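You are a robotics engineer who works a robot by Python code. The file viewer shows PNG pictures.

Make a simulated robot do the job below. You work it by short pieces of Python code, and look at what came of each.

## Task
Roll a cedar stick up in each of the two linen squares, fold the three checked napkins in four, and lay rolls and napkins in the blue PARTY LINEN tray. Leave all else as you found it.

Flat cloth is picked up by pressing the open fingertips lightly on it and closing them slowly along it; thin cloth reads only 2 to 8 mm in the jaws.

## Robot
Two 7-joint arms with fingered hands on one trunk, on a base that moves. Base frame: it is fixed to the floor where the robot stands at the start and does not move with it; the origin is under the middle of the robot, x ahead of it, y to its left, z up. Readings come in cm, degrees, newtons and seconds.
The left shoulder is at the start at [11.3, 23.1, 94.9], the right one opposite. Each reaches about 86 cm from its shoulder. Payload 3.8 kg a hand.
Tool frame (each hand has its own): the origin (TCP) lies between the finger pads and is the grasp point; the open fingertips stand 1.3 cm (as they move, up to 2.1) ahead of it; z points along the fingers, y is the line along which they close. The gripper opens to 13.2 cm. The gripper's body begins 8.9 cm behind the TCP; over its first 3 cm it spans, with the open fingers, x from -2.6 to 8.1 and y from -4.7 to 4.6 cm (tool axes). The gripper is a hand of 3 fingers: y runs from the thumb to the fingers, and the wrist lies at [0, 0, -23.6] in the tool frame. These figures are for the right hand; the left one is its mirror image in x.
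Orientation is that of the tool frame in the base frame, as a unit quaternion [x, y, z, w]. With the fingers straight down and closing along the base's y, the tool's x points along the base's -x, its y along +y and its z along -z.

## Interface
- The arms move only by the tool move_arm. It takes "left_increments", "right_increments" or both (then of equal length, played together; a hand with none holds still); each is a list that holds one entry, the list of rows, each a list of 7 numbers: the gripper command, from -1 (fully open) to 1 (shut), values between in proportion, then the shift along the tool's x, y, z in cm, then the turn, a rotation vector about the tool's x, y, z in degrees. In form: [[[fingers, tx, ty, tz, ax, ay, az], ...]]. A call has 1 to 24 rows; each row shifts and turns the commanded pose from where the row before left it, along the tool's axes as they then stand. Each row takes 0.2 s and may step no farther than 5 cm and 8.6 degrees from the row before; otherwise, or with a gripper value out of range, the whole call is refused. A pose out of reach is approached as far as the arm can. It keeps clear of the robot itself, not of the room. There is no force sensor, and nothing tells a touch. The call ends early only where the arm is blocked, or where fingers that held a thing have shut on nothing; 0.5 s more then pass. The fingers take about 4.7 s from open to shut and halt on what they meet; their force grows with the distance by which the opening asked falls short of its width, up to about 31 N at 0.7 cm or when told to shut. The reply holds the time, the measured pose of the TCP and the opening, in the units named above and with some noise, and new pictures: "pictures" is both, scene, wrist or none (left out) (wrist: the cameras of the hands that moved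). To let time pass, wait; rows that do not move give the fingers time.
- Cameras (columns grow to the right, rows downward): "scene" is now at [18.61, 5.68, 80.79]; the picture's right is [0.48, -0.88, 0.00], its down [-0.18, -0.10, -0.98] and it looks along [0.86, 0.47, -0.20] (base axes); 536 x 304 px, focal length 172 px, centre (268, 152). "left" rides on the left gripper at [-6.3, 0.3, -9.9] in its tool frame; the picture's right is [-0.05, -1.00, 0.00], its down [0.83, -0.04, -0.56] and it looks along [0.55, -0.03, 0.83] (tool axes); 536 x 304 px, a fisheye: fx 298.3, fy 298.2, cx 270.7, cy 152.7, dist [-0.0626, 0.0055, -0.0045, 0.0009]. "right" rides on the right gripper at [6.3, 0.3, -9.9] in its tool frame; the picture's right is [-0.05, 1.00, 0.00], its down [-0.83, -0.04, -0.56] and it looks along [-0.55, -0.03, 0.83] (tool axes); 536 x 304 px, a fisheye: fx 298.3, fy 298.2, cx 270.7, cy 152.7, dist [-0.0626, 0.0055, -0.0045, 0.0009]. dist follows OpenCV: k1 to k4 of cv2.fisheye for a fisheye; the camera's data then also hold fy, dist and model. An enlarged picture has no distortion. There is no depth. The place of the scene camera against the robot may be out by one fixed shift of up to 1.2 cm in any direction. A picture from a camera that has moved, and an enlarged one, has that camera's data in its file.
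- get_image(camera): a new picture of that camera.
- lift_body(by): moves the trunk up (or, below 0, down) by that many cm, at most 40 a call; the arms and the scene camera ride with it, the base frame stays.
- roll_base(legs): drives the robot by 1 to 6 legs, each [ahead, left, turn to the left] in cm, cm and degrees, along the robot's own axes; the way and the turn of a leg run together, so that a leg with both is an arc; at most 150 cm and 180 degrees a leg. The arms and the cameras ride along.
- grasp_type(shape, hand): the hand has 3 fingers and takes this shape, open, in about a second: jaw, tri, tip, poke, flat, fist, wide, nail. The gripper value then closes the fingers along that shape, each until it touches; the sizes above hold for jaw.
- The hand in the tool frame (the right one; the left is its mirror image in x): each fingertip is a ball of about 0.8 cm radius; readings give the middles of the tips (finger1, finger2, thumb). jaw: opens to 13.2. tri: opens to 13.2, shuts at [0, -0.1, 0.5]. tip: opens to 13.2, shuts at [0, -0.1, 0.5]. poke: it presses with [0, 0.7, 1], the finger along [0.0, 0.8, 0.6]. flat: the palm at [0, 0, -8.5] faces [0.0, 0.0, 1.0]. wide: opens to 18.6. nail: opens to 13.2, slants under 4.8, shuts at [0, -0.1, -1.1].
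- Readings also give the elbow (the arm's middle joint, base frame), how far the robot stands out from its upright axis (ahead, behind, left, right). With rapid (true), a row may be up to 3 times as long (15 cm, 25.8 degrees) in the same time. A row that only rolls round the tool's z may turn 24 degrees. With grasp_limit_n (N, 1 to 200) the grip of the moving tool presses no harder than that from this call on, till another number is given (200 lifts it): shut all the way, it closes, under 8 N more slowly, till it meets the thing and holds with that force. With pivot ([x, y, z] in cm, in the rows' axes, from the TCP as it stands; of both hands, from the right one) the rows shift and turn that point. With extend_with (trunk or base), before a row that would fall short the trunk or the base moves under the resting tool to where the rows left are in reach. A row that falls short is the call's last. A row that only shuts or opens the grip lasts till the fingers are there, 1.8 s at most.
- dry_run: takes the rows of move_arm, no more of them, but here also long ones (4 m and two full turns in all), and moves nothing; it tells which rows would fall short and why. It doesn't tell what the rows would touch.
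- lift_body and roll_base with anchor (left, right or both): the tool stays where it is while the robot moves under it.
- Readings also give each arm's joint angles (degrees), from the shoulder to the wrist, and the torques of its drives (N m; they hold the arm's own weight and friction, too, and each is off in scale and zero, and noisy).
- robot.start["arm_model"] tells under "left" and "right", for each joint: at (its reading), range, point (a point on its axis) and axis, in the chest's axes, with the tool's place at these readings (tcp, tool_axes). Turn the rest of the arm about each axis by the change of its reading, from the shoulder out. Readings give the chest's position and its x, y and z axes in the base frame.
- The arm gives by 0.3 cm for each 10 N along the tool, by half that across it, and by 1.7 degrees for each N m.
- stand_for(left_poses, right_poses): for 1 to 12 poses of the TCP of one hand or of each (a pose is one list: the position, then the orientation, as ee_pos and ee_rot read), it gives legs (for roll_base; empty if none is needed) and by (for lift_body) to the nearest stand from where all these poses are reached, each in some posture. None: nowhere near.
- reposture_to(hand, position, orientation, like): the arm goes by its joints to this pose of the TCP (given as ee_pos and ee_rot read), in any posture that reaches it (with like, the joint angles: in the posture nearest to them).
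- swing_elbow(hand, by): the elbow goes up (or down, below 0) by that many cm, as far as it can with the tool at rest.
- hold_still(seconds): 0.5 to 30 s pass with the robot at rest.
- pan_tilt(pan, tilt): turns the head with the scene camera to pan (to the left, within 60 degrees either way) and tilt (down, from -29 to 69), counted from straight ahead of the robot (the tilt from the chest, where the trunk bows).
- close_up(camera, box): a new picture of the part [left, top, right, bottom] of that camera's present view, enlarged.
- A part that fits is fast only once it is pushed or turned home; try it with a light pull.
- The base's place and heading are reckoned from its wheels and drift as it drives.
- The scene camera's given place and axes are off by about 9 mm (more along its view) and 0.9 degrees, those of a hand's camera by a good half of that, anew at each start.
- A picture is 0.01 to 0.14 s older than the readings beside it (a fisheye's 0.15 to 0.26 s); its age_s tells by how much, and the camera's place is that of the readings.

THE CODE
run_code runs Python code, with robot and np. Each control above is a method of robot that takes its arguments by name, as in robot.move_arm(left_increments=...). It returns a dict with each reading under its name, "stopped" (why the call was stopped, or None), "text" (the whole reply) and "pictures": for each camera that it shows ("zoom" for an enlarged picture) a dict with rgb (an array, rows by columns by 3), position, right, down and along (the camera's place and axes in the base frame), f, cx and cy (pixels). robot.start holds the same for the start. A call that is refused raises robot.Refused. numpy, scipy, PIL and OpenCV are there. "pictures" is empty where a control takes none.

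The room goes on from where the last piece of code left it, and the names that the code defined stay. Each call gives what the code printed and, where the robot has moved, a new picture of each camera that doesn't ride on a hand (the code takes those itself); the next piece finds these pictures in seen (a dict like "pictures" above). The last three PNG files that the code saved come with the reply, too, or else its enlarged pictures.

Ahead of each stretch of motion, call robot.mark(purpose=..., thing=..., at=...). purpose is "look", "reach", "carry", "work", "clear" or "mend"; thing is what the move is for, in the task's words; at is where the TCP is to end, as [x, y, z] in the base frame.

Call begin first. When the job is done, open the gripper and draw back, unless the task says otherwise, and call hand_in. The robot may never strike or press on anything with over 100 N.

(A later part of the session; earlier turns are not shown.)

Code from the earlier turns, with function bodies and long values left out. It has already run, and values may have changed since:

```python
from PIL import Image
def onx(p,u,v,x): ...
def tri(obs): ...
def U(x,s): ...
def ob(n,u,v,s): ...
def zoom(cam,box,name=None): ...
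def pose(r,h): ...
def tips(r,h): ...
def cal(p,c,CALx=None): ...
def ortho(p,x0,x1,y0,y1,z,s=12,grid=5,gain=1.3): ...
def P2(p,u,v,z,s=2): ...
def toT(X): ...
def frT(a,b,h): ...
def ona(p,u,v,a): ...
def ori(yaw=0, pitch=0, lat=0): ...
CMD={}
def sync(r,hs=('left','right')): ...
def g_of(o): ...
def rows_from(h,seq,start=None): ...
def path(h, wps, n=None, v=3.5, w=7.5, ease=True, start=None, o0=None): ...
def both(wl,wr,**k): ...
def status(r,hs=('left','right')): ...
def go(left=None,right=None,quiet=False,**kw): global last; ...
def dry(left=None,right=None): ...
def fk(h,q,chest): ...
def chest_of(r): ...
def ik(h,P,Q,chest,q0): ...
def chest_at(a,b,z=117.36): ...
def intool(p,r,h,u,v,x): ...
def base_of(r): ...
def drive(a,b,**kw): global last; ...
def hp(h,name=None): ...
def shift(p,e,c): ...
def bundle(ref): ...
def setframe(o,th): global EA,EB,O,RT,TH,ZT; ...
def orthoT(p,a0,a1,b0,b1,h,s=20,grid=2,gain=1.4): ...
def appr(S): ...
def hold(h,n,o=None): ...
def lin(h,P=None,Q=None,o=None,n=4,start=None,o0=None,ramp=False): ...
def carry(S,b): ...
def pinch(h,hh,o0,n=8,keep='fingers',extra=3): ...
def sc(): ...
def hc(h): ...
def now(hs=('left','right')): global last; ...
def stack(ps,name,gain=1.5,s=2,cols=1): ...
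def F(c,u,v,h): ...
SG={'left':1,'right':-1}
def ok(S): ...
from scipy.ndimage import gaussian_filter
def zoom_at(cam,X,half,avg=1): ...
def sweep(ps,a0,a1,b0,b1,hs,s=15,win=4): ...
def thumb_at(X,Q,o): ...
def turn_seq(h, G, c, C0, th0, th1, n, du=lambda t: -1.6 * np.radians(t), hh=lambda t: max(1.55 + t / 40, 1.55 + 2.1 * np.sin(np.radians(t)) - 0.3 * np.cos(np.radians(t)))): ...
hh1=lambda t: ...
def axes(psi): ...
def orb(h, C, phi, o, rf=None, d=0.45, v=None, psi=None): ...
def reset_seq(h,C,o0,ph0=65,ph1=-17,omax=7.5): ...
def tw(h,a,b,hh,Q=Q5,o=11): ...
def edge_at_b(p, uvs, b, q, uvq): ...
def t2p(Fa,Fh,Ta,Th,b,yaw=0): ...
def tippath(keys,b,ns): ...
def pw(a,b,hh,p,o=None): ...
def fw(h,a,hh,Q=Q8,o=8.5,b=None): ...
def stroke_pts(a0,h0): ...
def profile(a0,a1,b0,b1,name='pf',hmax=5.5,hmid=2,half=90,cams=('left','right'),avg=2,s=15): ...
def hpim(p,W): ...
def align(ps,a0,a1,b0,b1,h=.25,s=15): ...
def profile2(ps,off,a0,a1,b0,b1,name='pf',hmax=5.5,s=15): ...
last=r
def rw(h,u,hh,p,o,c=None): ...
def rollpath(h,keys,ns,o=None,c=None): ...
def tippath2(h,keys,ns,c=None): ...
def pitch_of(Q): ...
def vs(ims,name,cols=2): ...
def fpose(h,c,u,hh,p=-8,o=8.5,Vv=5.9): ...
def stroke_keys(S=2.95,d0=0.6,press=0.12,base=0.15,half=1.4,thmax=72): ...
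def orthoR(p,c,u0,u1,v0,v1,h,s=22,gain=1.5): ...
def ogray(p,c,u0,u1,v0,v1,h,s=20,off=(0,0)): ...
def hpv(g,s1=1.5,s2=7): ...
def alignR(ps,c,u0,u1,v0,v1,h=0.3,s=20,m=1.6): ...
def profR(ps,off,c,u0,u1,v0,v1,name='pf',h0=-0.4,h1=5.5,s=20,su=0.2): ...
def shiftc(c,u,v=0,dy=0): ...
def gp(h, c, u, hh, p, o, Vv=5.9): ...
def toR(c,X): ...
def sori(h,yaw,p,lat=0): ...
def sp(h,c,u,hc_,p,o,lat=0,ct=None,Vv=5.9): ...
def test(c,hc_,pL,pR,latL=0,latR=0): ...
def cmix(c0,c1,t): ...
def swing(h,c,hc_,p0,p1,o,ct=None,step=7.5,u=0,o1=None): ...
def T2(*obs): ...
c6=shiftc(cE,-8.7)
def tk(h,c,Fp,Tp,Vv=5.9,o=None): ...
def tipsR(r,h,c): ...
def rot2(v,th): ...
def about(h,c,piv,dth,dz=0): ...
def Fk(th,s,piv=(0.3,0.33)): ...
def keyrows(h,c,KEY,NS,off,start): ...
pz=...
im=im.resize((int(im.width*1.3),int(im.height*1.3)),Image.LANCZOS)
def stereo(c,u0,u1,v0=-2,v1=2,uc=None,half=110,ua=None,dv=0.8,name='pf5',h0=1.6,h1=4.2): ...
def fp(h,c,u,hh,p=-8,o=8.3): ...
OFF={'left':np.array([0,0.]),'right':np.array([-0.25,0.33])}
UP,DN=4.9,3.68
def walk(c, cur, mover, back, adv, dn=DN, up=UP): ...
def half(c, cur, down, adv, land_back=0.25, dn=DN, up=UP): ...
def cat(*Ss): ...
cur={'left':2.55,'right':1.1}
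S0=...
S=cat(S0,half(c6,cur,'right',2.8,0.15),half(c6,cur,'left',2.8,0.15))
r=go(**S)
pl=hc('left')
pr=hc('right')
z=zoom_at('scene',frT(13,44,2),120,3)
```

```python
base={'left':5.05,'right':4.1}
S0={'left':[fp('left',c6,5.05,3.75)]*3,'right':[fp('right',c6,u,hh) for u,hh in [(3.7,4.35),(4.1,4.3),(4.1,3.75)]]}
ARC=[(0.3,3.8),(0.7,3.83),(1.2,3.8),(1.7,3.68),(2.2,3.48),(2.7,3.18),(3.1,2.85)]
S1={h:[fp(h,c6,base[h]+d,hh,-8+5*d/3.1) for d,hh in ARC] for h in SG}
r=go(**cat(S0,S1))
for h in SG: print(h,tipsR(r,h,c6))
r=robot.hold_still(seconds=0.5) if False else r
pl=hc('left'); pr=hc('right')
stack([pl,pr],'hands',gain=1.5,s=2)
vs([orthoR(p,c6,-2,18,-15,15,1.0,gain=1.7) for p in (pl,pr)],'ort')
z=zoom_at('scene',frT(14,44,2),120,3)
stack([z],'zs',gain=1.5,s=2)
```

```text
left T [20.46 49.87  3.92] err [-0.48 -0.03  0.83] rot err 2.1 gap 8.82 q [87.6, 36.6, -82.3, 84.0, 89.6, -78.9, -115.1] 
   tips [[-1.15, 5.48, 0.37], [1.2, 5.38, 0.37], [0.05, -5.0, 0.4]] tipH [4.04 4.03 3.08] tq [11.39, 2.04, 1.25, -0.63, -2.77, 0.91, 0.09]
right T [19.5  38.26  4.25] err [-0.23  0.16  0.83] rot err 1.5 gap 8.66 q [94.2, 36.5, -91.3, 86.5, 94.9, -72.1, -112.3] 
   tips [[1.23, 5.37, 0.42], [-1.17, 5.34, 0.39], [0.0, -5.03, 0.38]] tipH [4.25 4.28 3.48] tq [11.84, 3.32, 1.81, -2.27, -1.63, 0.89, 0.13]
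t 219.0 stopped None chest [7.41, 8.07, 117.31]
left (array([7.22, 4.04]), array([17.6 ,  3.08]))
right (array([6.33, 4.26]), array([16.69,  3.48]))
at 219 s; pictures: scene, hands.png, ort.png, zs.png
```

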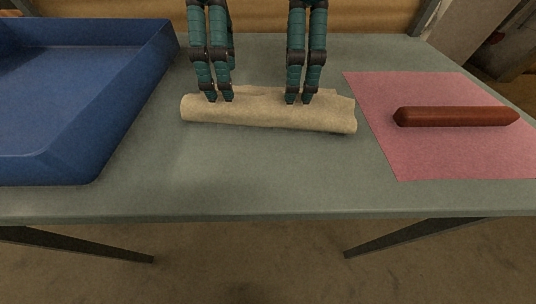

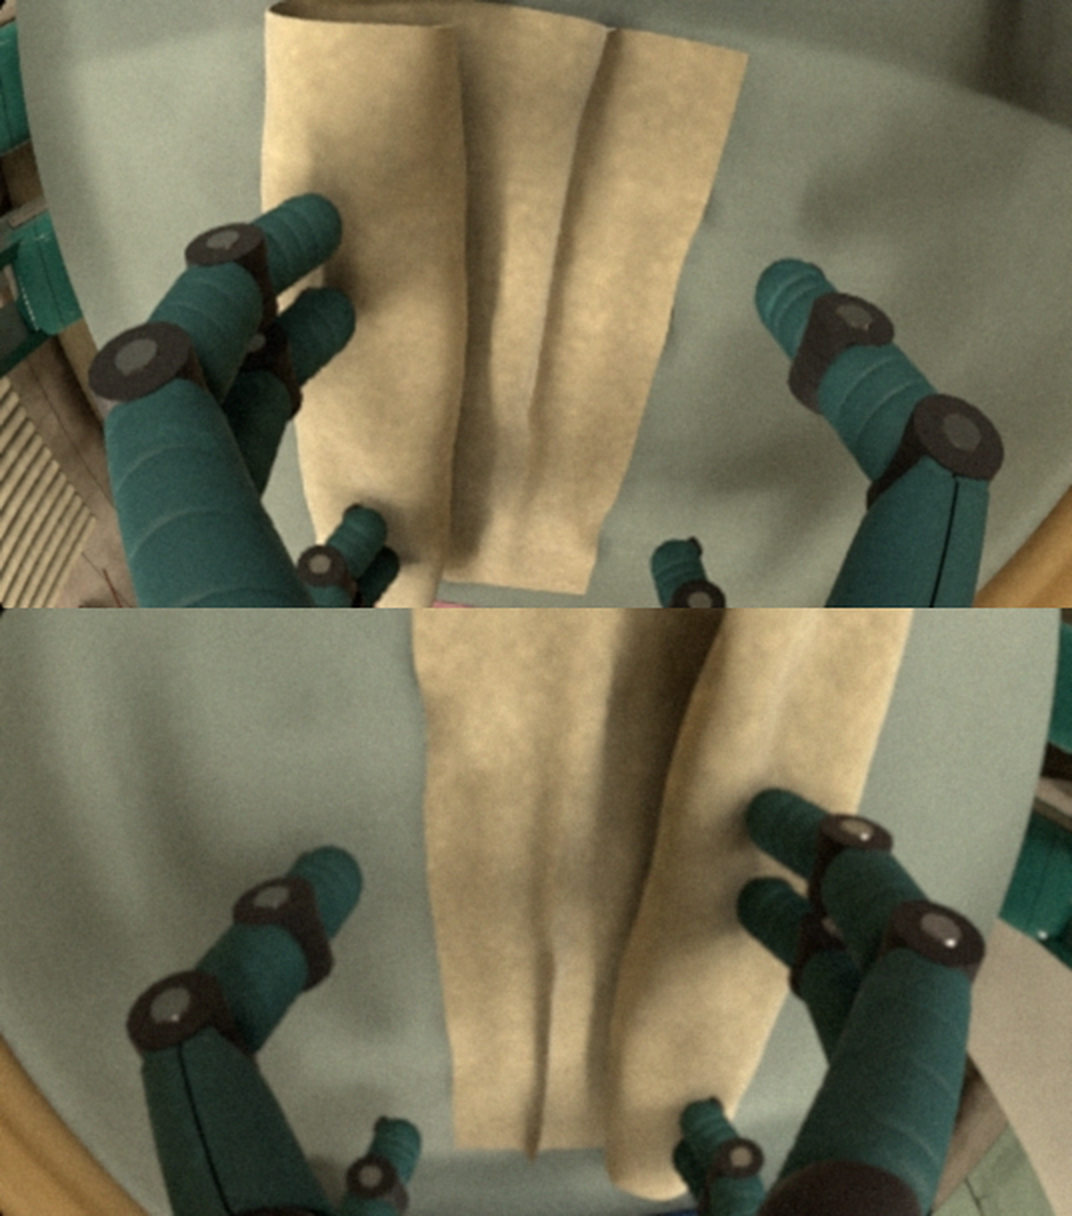

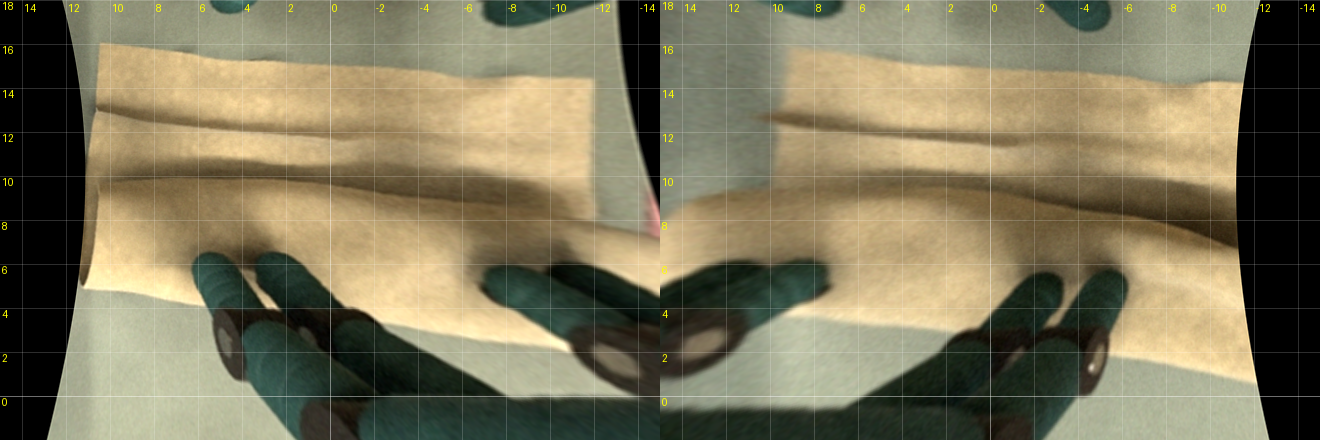

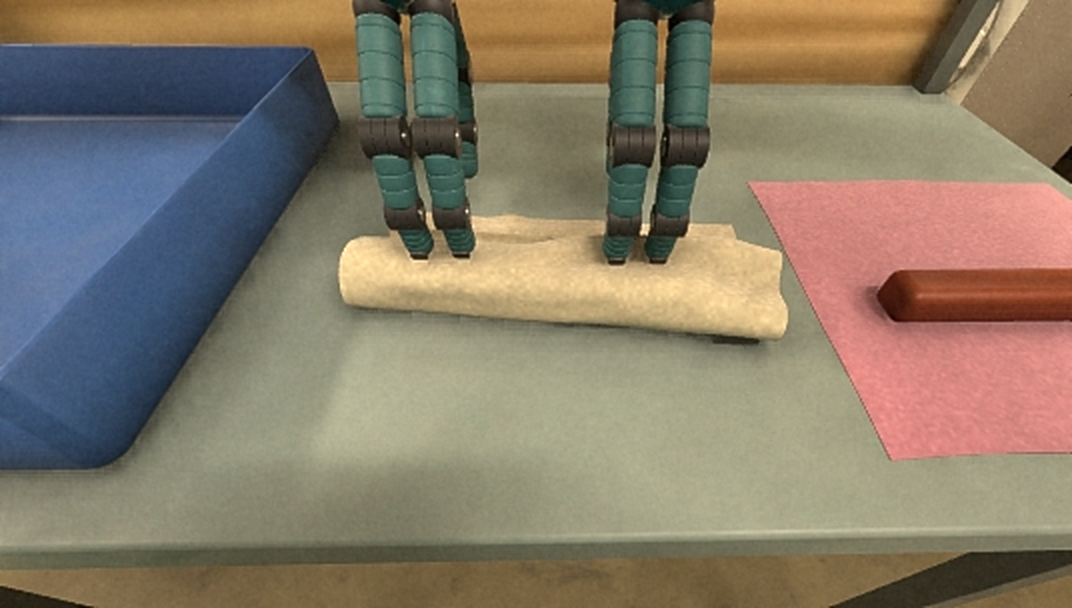

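```python
OFF={'left':np.array([0,0.]),'right':np.array([-0.25,0.28])}
c7=shiftc(c6,6.9,0,-5.0); print(c7)
def straddle(h,c,u,hh,o=6.3,p=4):
    Q=sori(h,c[2],p); X=F(c,u+OFF[h][0],SG[h]*5.9,hh+OFF[h][1])
    return (X-Q.apply([0,0,0.47]),Q,o)
robot.mark(purpose='reach',thing='beige linen roll',at=list(F(c7,0,0,2.8)))
W={h:[(CMD[h][0]+np.array([0,0,2.2]),CMD[h][1],8.3),straddle(h,c7,0.6,5.2,7.0,0),straddle(h,c7,0,4.2,6.5),straddle(h,c7,0,2.35,6.5)] for h in SG}
S=both(W['left'],W['right'],v=1.3)
print(len(S['left'])); ok(S); r=go(**S)
pl=hc('left'); pr=hc('right')
stack([pl,pr],'hands',gain=1.5,s=2)
vs([orthoR(p,c7,-7,11,-15,15,1.0,gain=1.7) for p in (pl,pr)],'ort')
```

```text
(14.700000000000012, 44.00000000000001, -5.0)
11
left T [15.19 49.99  2.84] err [0.01 0.11 0.02] rot err 0.1 gap 6.4 q [86.6, 42.2, -86.3, 106.3, 75.6, -73.9, -100.2] 
   tips [[-1.16, 4.08, 0.49], [1.2, 3.92, 0.52], [0.01, -4.06, 0.38]] tipH [2.07 2.06 2.74] tq [15.52, 2.6, 6.02, 1.06, -0.16, -0.13, 0.05]
right T [13.98 38.14  3.22] err [ 0.07 -0.01  0.12] rot err 0.1 gap 6.42 q [94.9, 40.6, -95.4, 107.8, 79.2, -67.6, -85.4] 
   tips [[1.15, 4.02, 0.47], [-1.17, 4.05, 0.49], [0.0, -4.08, 0.39]] tipH [2.46 2.44 3.13] tq [14.74, 4.47, 5.76, 0.14, -0.07, 0.07, 0.0]
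t 221.6 stopped None chest [7.69, 8.1, 117.32]
at 222 s; pictures: scene, hands.png, ort.png
```

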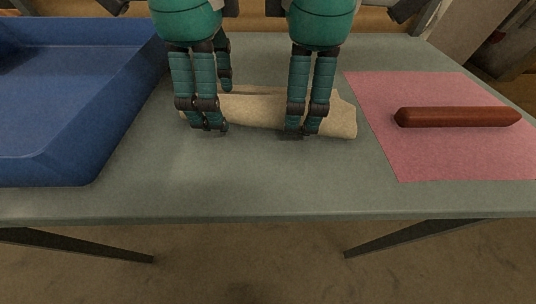

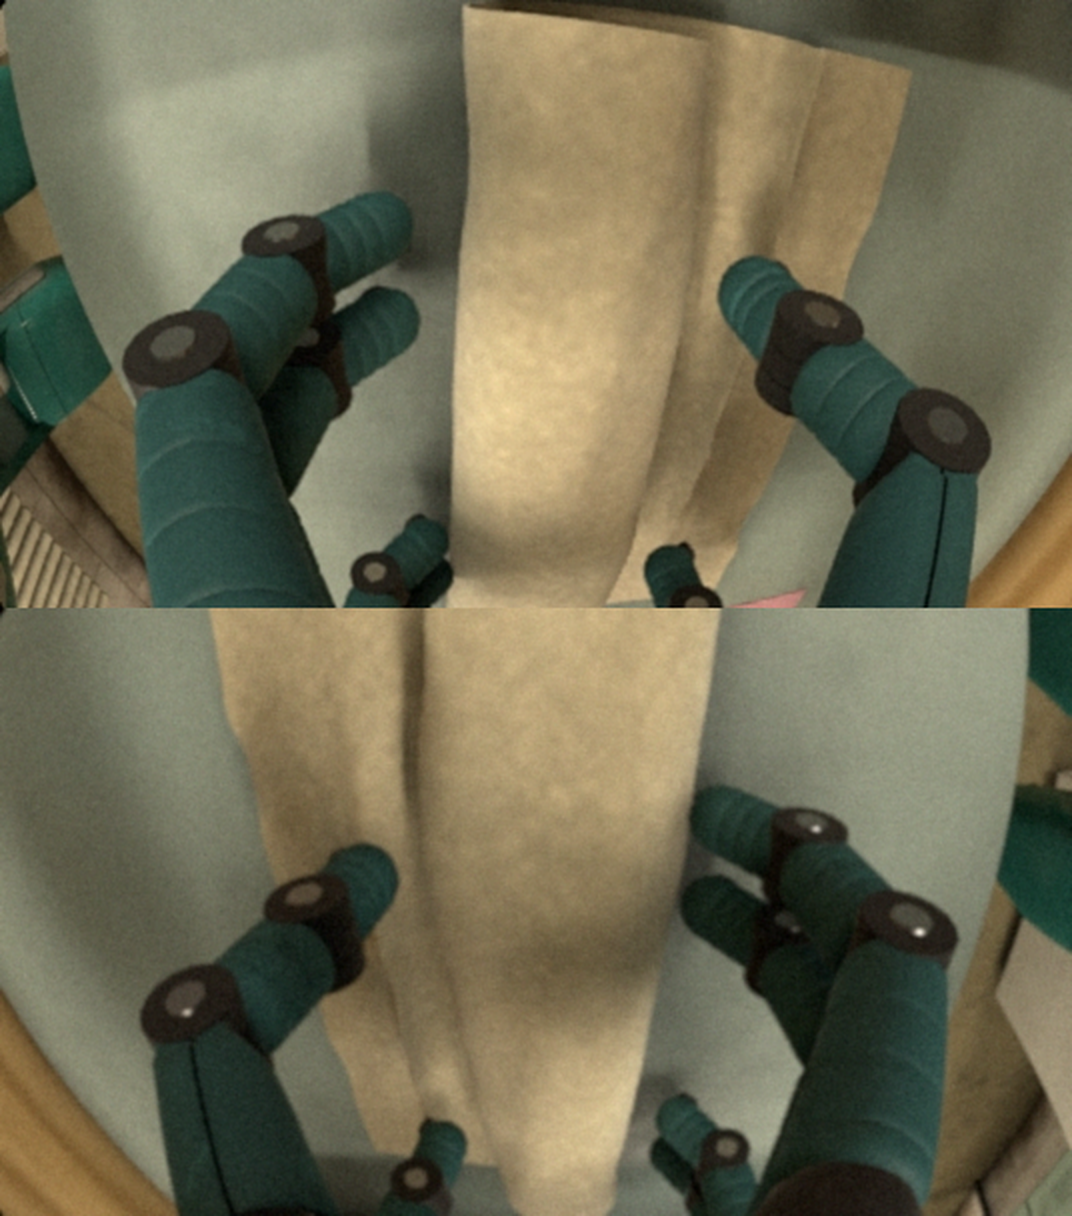

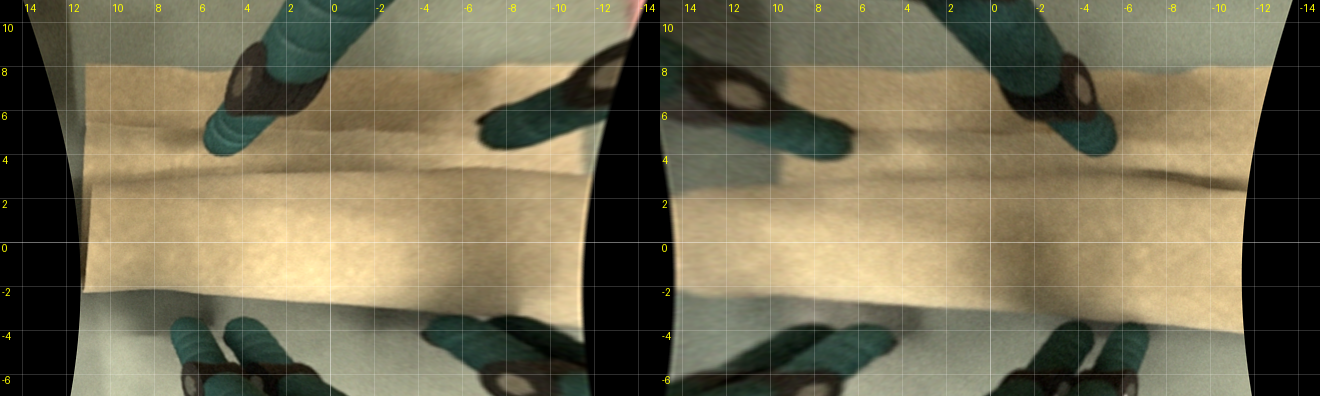

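```python
def grip_both(lim=16):
    r=go(left=hold('left',2,0.0),right=hold('right',2,0.0),grasp_limit_n=lim,quiet=True)
    out={}
    for h in SG:
        t=np.array(r[h+'_fingertips']); out[h]=(t[:2,1].mean()+t[2,1])/2
        print(h,'gap',r[h+'_finger_gap'],'tips y',np.round(t[:,1],2),'err',np.round(pose(r,h)[0]-CMD[h][0],2))
    return r,out
def stick_pose(h,c,u,hc_,p,ct):
    Q=sori(h,c[2],p); return (F(c,u+OFF[h][0],SG[h]*5.9,hc_+OFF[h][1])-Q.apply(ct),Q,0)
def turn_rows(h,c,ct,hc0,p0,th1=44,n=7,d=1.25):
    out=[]
    for th in np.linspace(0,th1,n+1)[1:]:
        cc=np.array([d,-d])+rot2((-d,d),th)
        out.append(stick_pose(h,c,cc[0],hc0+cc[1],p0-th,ct))
    return out
HC0=1.75
r,ym=grip_both()
ctc={h:np.array([0,ym[h],0.47+2.35-HC0]) for h in SG}
c8=(11.5,44.0,0.0)
robot.mark(purpose='work',thing='beige linen roll',at=list(F(c8,2,0,3)))
S0=both([stick_pose('left',c8,0,HC0+0.05,4,ctc['left'])],[stick_pose('right',c8,0,HC0+0.05,4,ctc['right'])],v=1.3)
S1={h:turn_rows(h,c8,ctc[h],HC0+0.05,4) for h in SG}
S=cat(S0,S1); print(len(S['left'])); ok(S); r=go(**S)
for h in SG: print(h,tipsR(r,h,c8))
pl=hc('left'); pr=hc('right')
stack([pl,pr],'hands',gain=1.5,s=2)
```

```text
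left gap 2.06 tips y [ 1.65  1.69 -2.25] err [-0.04  0.11  0.01]
right gap 1.86 tips y [ 2.01  2.03 -2.  ] err [ 0.08 -0.01  0.09]
13
left T [13.09 49.96  3.27] err [-0.1   0.06 -0.05] rot err 0.3 gap 2.06 q [82.6, 26.1, -80.1, 59.9, 113.0, -100.0, -130.2] 
   tips [[-1.23, 1.65, 0.56], [1.17, 1.69, 0.56], [-0.04, -2.25, 0.34]] tipH [3.91 3.94 1.56] tq [18.43, 3.96, 4.39, 0.96, 0.01, -0.76, 0.12]
right T [13.23 38.11  3.48] err [0.06 0.01 0.07] rot err 0.4 gap 1.84 q [87.1, 25.1, -87.9, 58.7, 119.6, -96.3, -132.3] 
   tips [[1.09, 2.01, 0.62], [-1.22, 2.18, 0.61], [-0.03, -1.91, 0.48]] tipH [4.29 4.41 1.89] tq [16.72, 5.62, 4.3, -0.5, 0.02, -0.9, 0.06]
t 228.1 stopped None chest [7.66, 8.11, 117.34]
left (array([-0.05,  3.92]), array([3.09, 1.56]))
right (array([-0.28,  4.35]), array([2.89, 1.89]))
at 228 s; pictures: scene, hands.png
```

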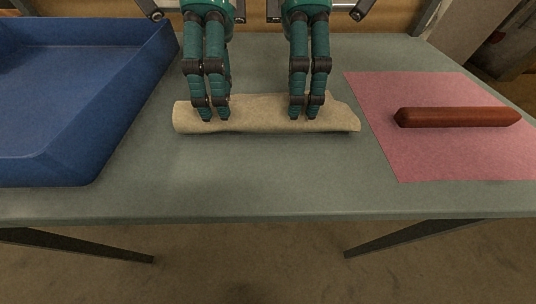

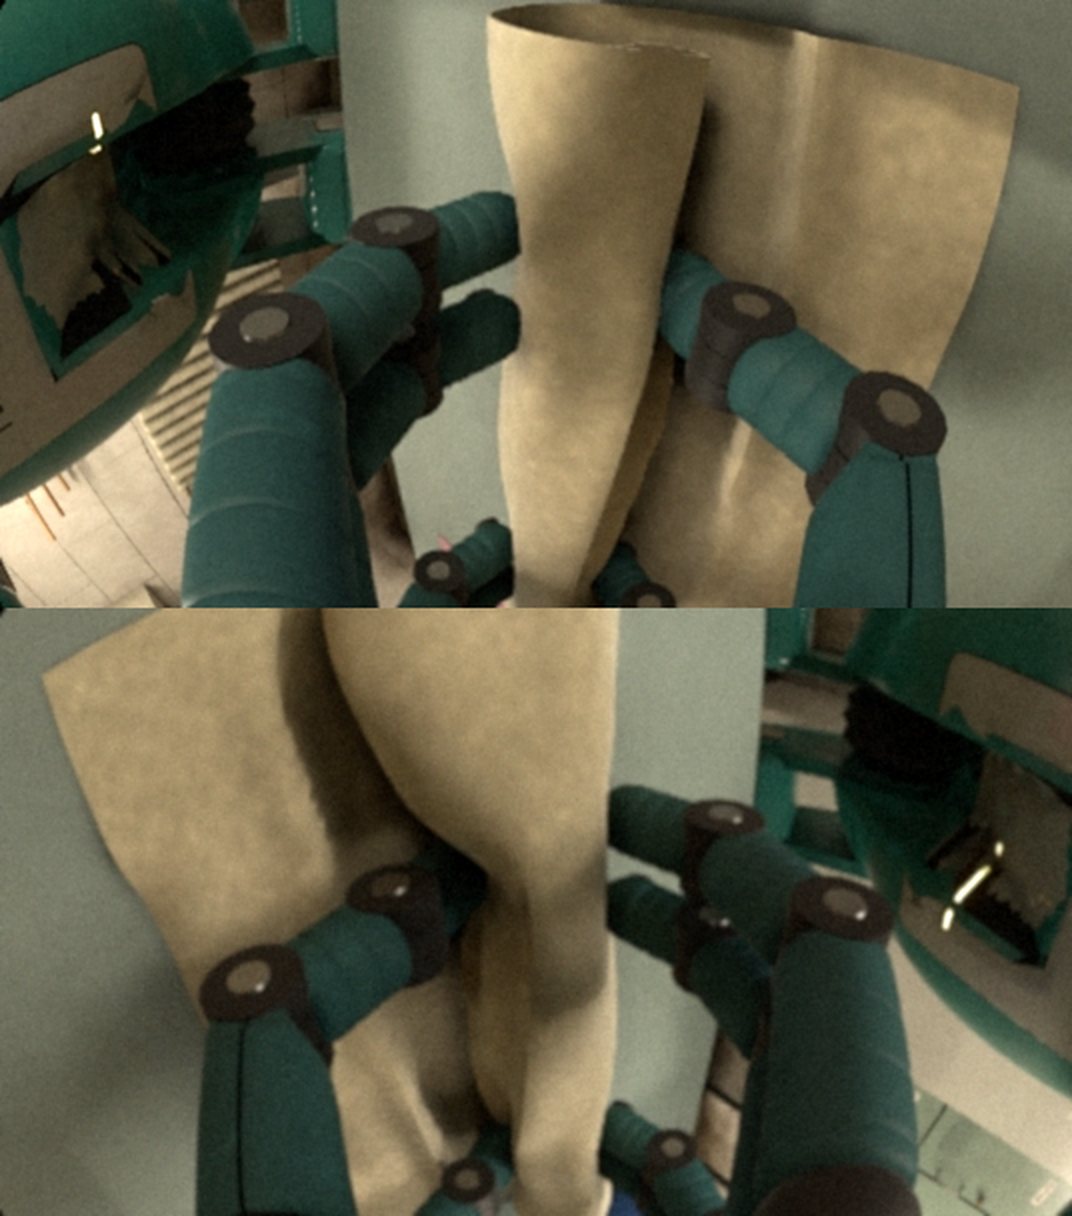

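```python
PK=[((-0.2,0.25),(0.2,0.0)),((0.05,0.1),(1.0,0.3)),((0.45,0.05),(1.9,0.5)),((0.9,0.0),(3.0,0.7)),((1.4,-0.02),(4.0,0.85)),((1.85,0.0),(4.9,0.9)),((1.7,0.9),(5.0,1.8))]
def push_rows(h,c):
    F0,T0=tipsR(last,h,c)
    KEY=[(F0+k[0],T0+k[1]) for k in PK]
    return keyrows(h,c,KEY,[2,2,2,1,1,1,1],np.zeros(2),(F0,T0))
def regrip_rows(h,c,u,S,hh=2.35):
    P,Q,o=S[h][-1]
    return path(h,[straddle(h,c,u+0.3,4.5,6.3,0),straddle(h,c,u,3.7,6.5),straddle(h,c,u,hh,6.5)],n=6,start=(P,Q),o0=o)
S=dict((h,push_rows(h,c8)) for h in SG)
print([round(float(x[2]),1) for x in S['left']],[round(pitch_of(x[1])) for x in S['left']])
S2={h:regrip_rows(h,c8,2.55,S) for h in SG}
S=cat(S,S2); ok(S); r=go(**S)
c9=shiftc(c8,2.55)
pl=hc('left'); pr=hc('right')
stack([pl,pr],'hands',gain=1.5,s=2)
vs([orthoR(p,c9,-7,11,-15,15,1.0,gain=1.7) for p in (pl,pr)],'ort')
```

```text
[2.7, 2.8, 3.0, 3.1, 3.3, 3.8, 4.3, 4.7, 4.9, 4.9] [-37, -37, -32, -28, -25, -23, -18, -15, -13, -13]
left T [13.96 50.    2.77] err [-0.06  0.1  -0.05] rot err 0.4 gap 6.42 q [87.9, 42.4, -88.2, 108.6, 75.6, -73.1, -92.4] 
   tips [[-1.24, 4.01, 0.48], [1.17, 3.95, 0.46], [0.02, -4.08, 0.4]] tipH [2.03 2.06 2.63] tq [15.14, 2.78, 5.84, 0.89, -0.22, -0.11, 0.07]
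right T [13.84 38.02  3.24] err [ 0.08 -0.08  0.14] rot err 0.2 gap 6.44 q [97.3, 40.6, -98.3, 108.2, 80.5, -65.1, -89.7] 
   tips [[1.14, 4.03, 0.48], [-1.21, 4.01, 0.46], [0.01, -4.1, 0.34]] tipH [2.48 2.49 3.19] tq [14.44, 4.12, 5.64, -0.04, -0.1, 0.0, 0.03]
t 231.8 stopped None chest [7.71, 8.11, 117.3]
at 232 s; pictures: scene, hands.png, ort.png
```

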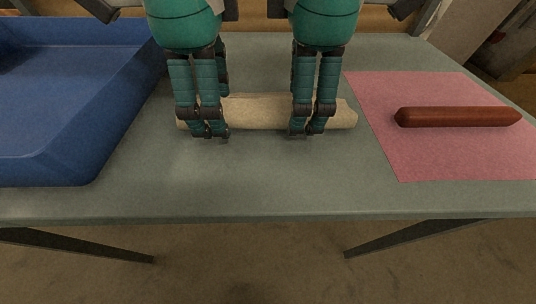

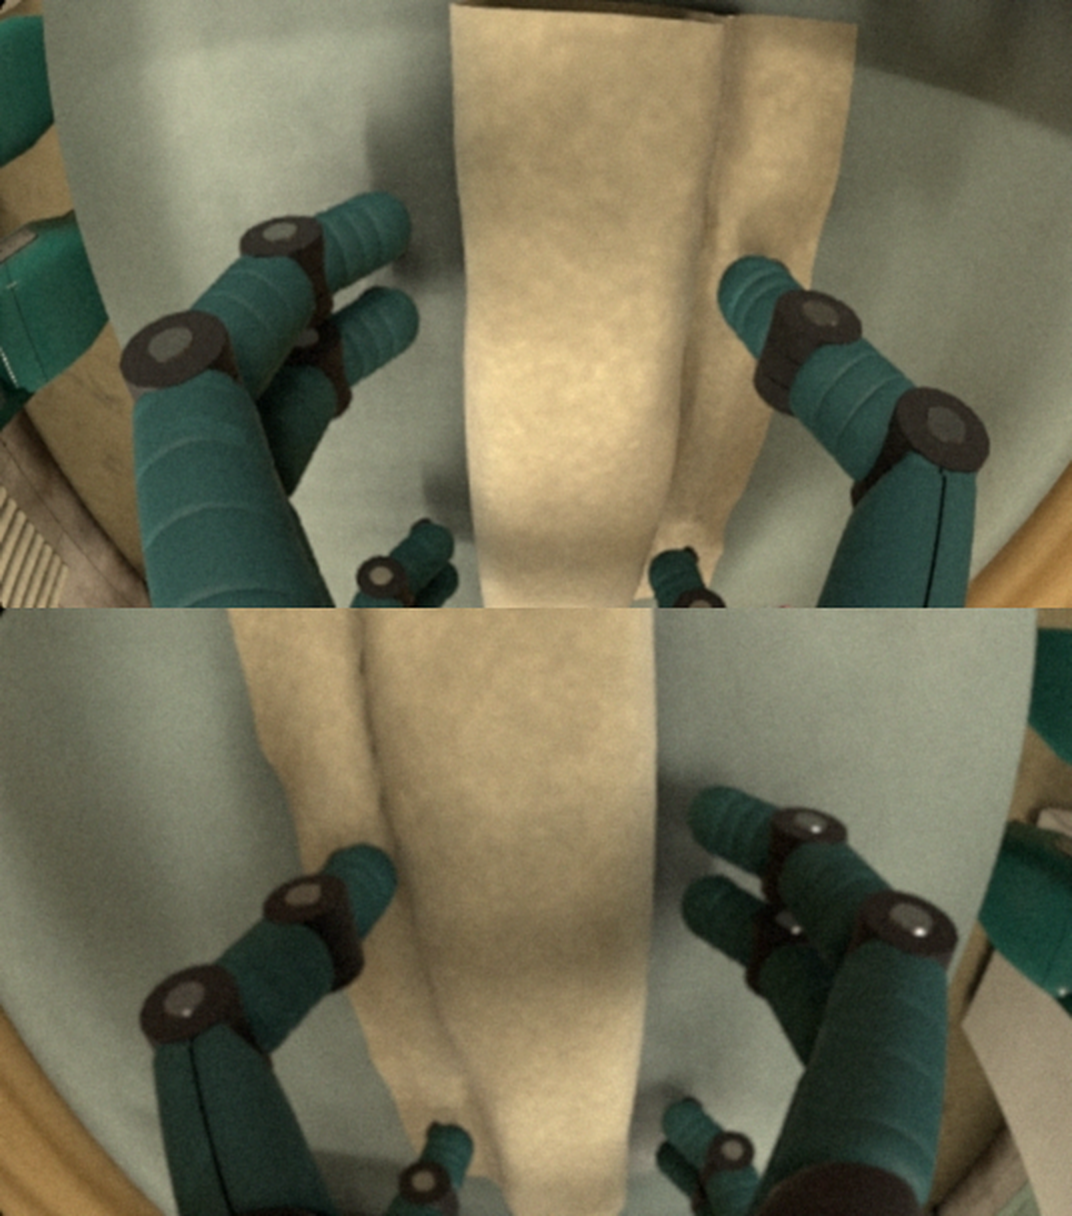

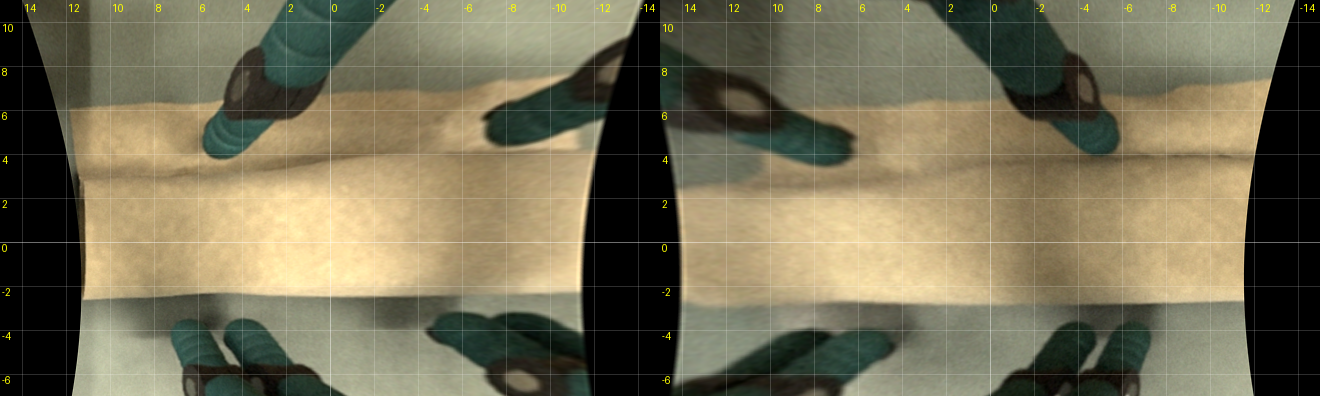

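```python
def cycle(c,c_to=None,adv=2.7,regrip=True,hc0=HC0):
    r,ym=grip_both()
    ctc={h:np.array([0,ym[h],0.47+2.35-hc0]) for h in SG}
    um=np.mean([toR(c,CMD[h][0]+CMD[h][1].apply(ctc[h]))[0]-OFF[h][0] for h in SG])
    c1=shiftc(c,um) if c_to is None else c_to
    S={h:turn_rows(h,c1,ctc[h],hc0,4) for h in SG}
    if c_to is not None:
        S=cat(both([stick_pose('left',c1,0,hc0+0.05,4,ctc['left'])],[stick_pose('right',c1,0,hc0+0.05,4,ctc['right'])],v=1.3),S)
    ok(S); r=go(**S)
    if r['stopped']: return c1
    S={h:push_rows(h,c1) for h in SG}
    if regrip: S=cat(S,{h:regrip_rows(h,c1,adv,S) for h in SG})
    ok(S); r=go(**S,quiet=True)
    return shiftc(c1,adv)
def look(c):
    global pl,pr
    pl=hc('left'); pr=hc('right')
    stack([pl,pr],'hands',gain=1.5,s=2)
    vs([orthoR(p,c,-7,11,-15,15,1.0,gain=1.7) for p in (pl,pr)],'ort')
robot.mark(purpose='work',thing='beige linen roll',at=list(F(c9,2.7,0,2.8)))
c10=cycle(c9); print(c10); look(c10)
```

```text
left gap 2.36 tips y [ 2.03  1.96 -2.47] err [-0.1   0.11 -0.11]
right gap 2.38 tips y [ 1.84  1.87 -2.42] err [ 0.08 -0.08  0.09]
left T [16.03 49.99  3.31] err [-0.05  0.09  0.07] rot err 0.6 gap 2.38 q [84.8, 20.7, -81.2, 46.0, 113.0, -103.5, -137.8] 
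   tips [[-1.22, 1.99, 0.6], [1.16, 1.96, 0.59], [0.03, -2.37, 0.4]] tipH [4.15 4.13 1.47] tq [17.18, 2.32, 3.31, 1.01, 0.21, -0.31, 0.07]
right T [15.89 38.07  3.7 ] err [ 0.1  -0.03  0.15] rot err 0.3 gap 2.4 q [88.3, 20.3, -88.6, 46.3, 120.2, -100.4, -138.8] 
   tips [[1.21, 1.88, 0.54], [-1.26, 1.89, 0.44], [0.01, -2.26, 0.33]] tipH [4.49 4.59 1.99] tq [16.61, 3.34, 3.59, -0.29, 0.23, -0.18, 0.11]
t 236.3 stopped None chest [7.72, 8.09, 117.3]
(17.051220537314038, 44.0, 0.0)
at 240 s; pictures: scene, hands.png, ort.png
```

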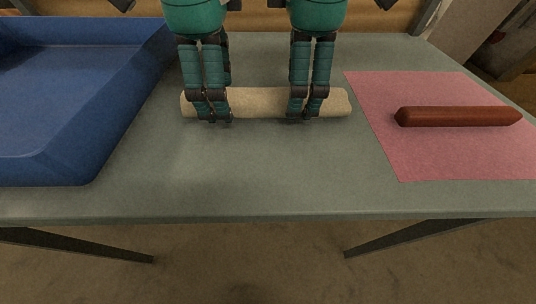

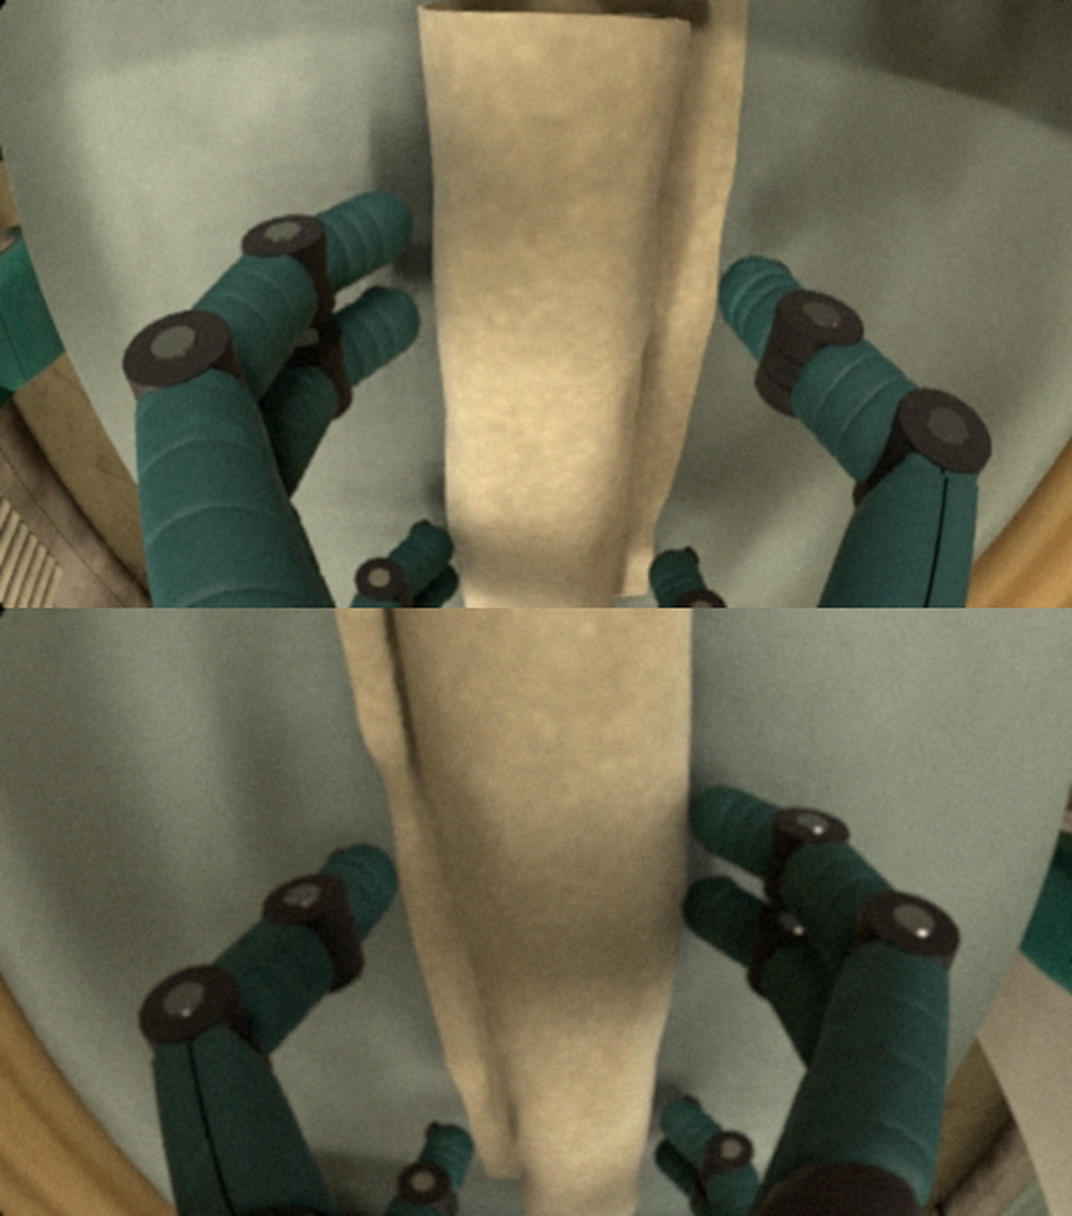

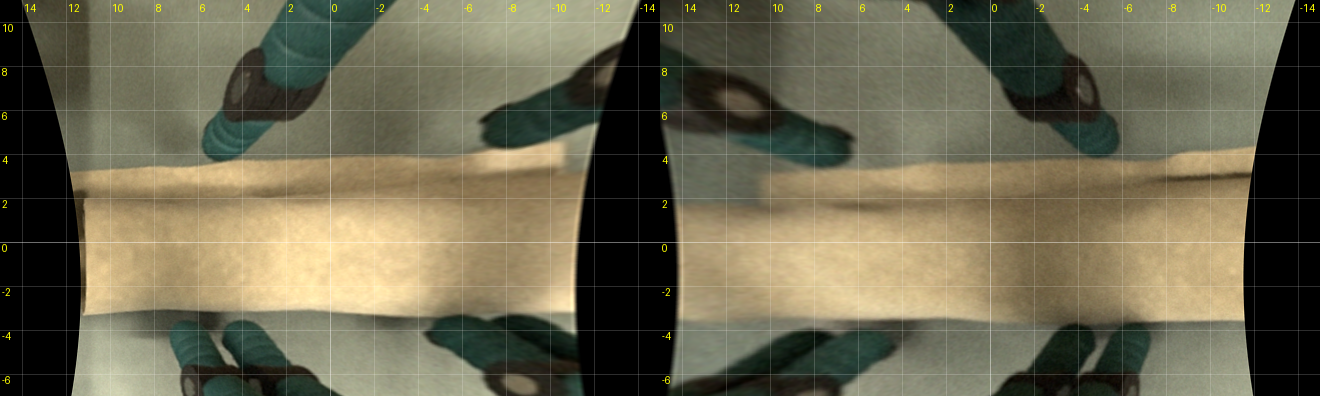

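```python
robot.mark(purpose='work',thing='beige linen roll',at=list(F(c10,1,0,2.8)))
c11=cycle(c10,c_to=(15.3,44.0,0.0)); print(c11); look(c11)
z=zoom_at('scene',frT(18,44,2),120,3)
stack([z],'zs',gain=1.5,s=2)
```

```text
left gap 2.02 tips y [ 1.85  1.83 -2.03] err [-0.22  0.13 -0.15]
right gap 2.0 tips y [ 1.8   1.88 -2.13] err [ 0.1  -0.03  0.25]
left T [16.94 49.97  3.12] err [-0.2   0.07 -0.03] rot err 0.4 gap 2.06 q [85.9, 18.5, -83.2, 40.4, 114.3, -103.9, -141.3] 
   tips [[-1.14, 1.85, 0.57], [1.21, 1.83, 0.54], [0.0, -2.22, 0.55]] tipH [3.88 3.9  1.26] tq [19.53, 2.94, 3.84, 0.63, 0.49, -0.42, 0.2]
right T [16.88 38.09  3.74] err [ 0.04 -0.01  0.28] rot err 0.7 gap 1.98 q [89.1, 17.8, -90.4, 39.9, 121.7, -101.7, -142.2] 
   tips [[1.19, 1.88, 0.58], [-1.27, 1.88, 0.61], [0.05, -2.09, 0.5]] tipH [4.51 4.5  2.  ] tq [16.36, 3.0, 3.07, -0.34, 0.35, -0.25, 0.05]
t 245.9 stopped None chest [7.66, 8.11, 117.31]
(18.000000000000004, 44.00000000000001, 0.0)
at 250 s; pictures: scene, hands.png, ort.png, zs.png
```

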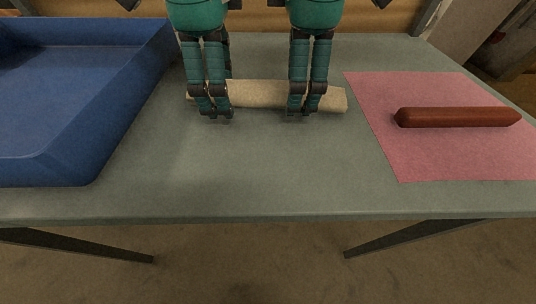

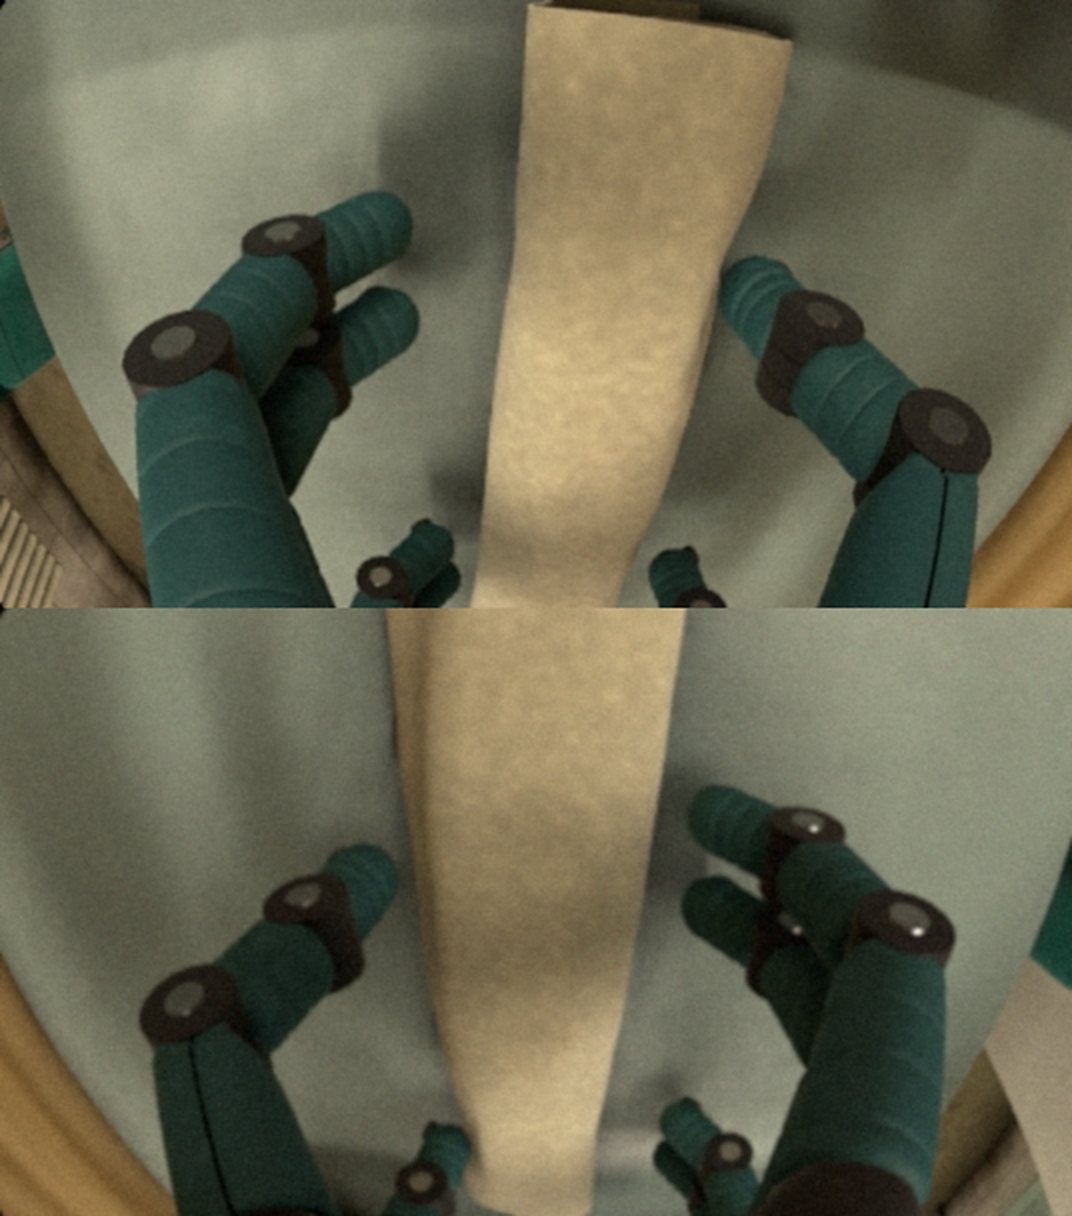

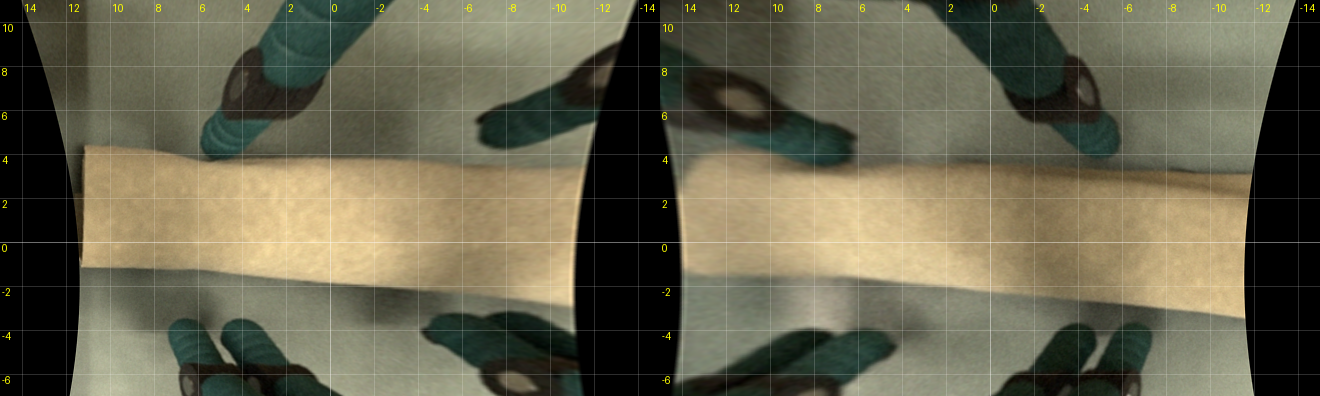

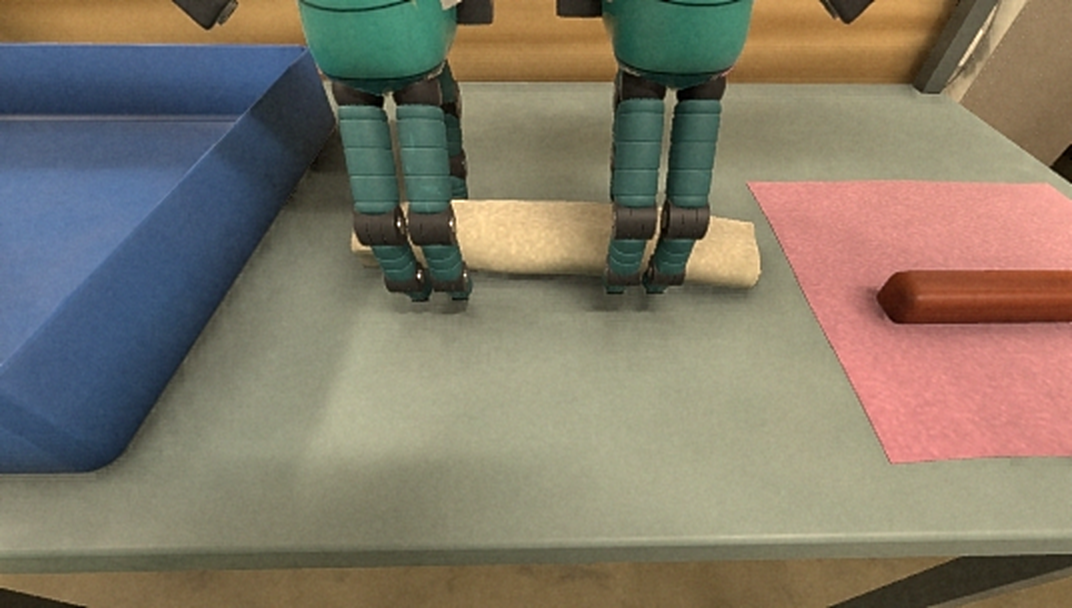

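```python
c11b=shiftc(c11,0.6,0,-4)
robot.mark(purpose='carry',thing='beige linen roll',at=list(frT(32,44,2.8)))
r,ym=grip_both(12)
ctc={h:np.array([0,ym[h],0.47+2.35-HC0]) for h in SG}
cP=(32.0,44.0,0.0)
S=both([stick_pose('left',cP,0,HC0+0.1,6,ctc['left'])],[stick_pose('right',cP,0,HC0+0.0,6,ctc['right'])],v=1.8)
ok(S); r=go(**S)
robot.mark(purpose='clear',thing='beige linen roll',at=list(frT(24,44,12)))
S={h:[straddle(h,cP,0,2.45,6.8,6)] for h in SG}
r=go(**S,quiet=True); print(r['left_finger_gap'],r['right_finger_gap'])
if min(r['left_finger_gap'],r['right_finger_gap'])<6: r=go(left=hold('left',1),right=hold('right',1),quiet=True)
W={h:[straddle(h,cP,0,5.5,6.8,6),straddle(h,cP,-5,9,8,4)] for h in SG}
r=go(**both(W['left'],W['right'],v=2.2))
look(cP)
```

```text
left gap 2.44 tips y [ 2.01  1.86 -2.59] err [-0.1   0.1   0.02]
right gap 2.38 tips y [ 1.82  1.78 -2.4 ] err [-0.04 -0.05  0.1 ]
left T [31.4  50.07  2.8 ] err [-0.16  0.17 -0.08] rot err 0.4 gap 2.4 q [91.6, 29.5, -88.0, 63.1, 88.0, -69.4, -126.1] 
   tips [[-1.18, 2.01, 0.61], [1.18, 1.78, 0.57], [-0.01, -2.59, 0.6]] tipH [2.   2.06 2.46] tq [18.64, 3.43, 4.96, 0.93, 0.0, -0.11, 0.05]
right T [31.3  38.06  3.13] err [-0.04 -0.04  0.07] rot err 0.3 gap 2.38 q [96.7, 28.1, -96.9, 62.5, 95.8, -64.6, -125.9] 
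   tips [[1.16, 1.82, 0.6], [-1.16, 1.89, 0.65], [-0.04, -2.4, 0.43]] tipH [2.35 2.3  2.94] tq [18.6, 5.39, 5.19, -2.16, -0.32, 0.34, 0.16]
t 254.7 stopped None chest [7.72, 8.11, 117.29]
4.98 4.92
left T [26.87 50.03  9.3 ] err [-0.09  0.13 -0.17] rot err 0.3 gap 7.88 q [96.4, 37.7, -86.2, 80.2, 90.5, -74.9, -117.0] 
   tips [[-1.18, 4.74, 0.52], [1.26, 4.78, 0.46], [0.02, -4.82, 0.37]] tipH [8.45 8.5  9.27] tq [18.61, 3.87, 6.26, 0.27, -0.04, -0.21, 0.04]
right T [26.79 38.02  9.87] err [ 0.07 -0.08  0.12] rot err 0.3 gap 7.9 q [103.3, 36.5, -95.7, 79.6, 97.9, -69.1, -117.1] 
   tips [[1.22, 4.72, 0.52], [-1.22, 4.83, 0.48], [-0.04, -4.93, 0.43]] tipH [9.01 9.04 9.8 ] tq [17.79, 5.05, 5.94, -1.45, 0.01, -0.01, 0.09]
t 257.6 stopped None chest [7.67, 8.1, 117.35]
at 258 s; pictures: scene, hands.png, ort.png
```

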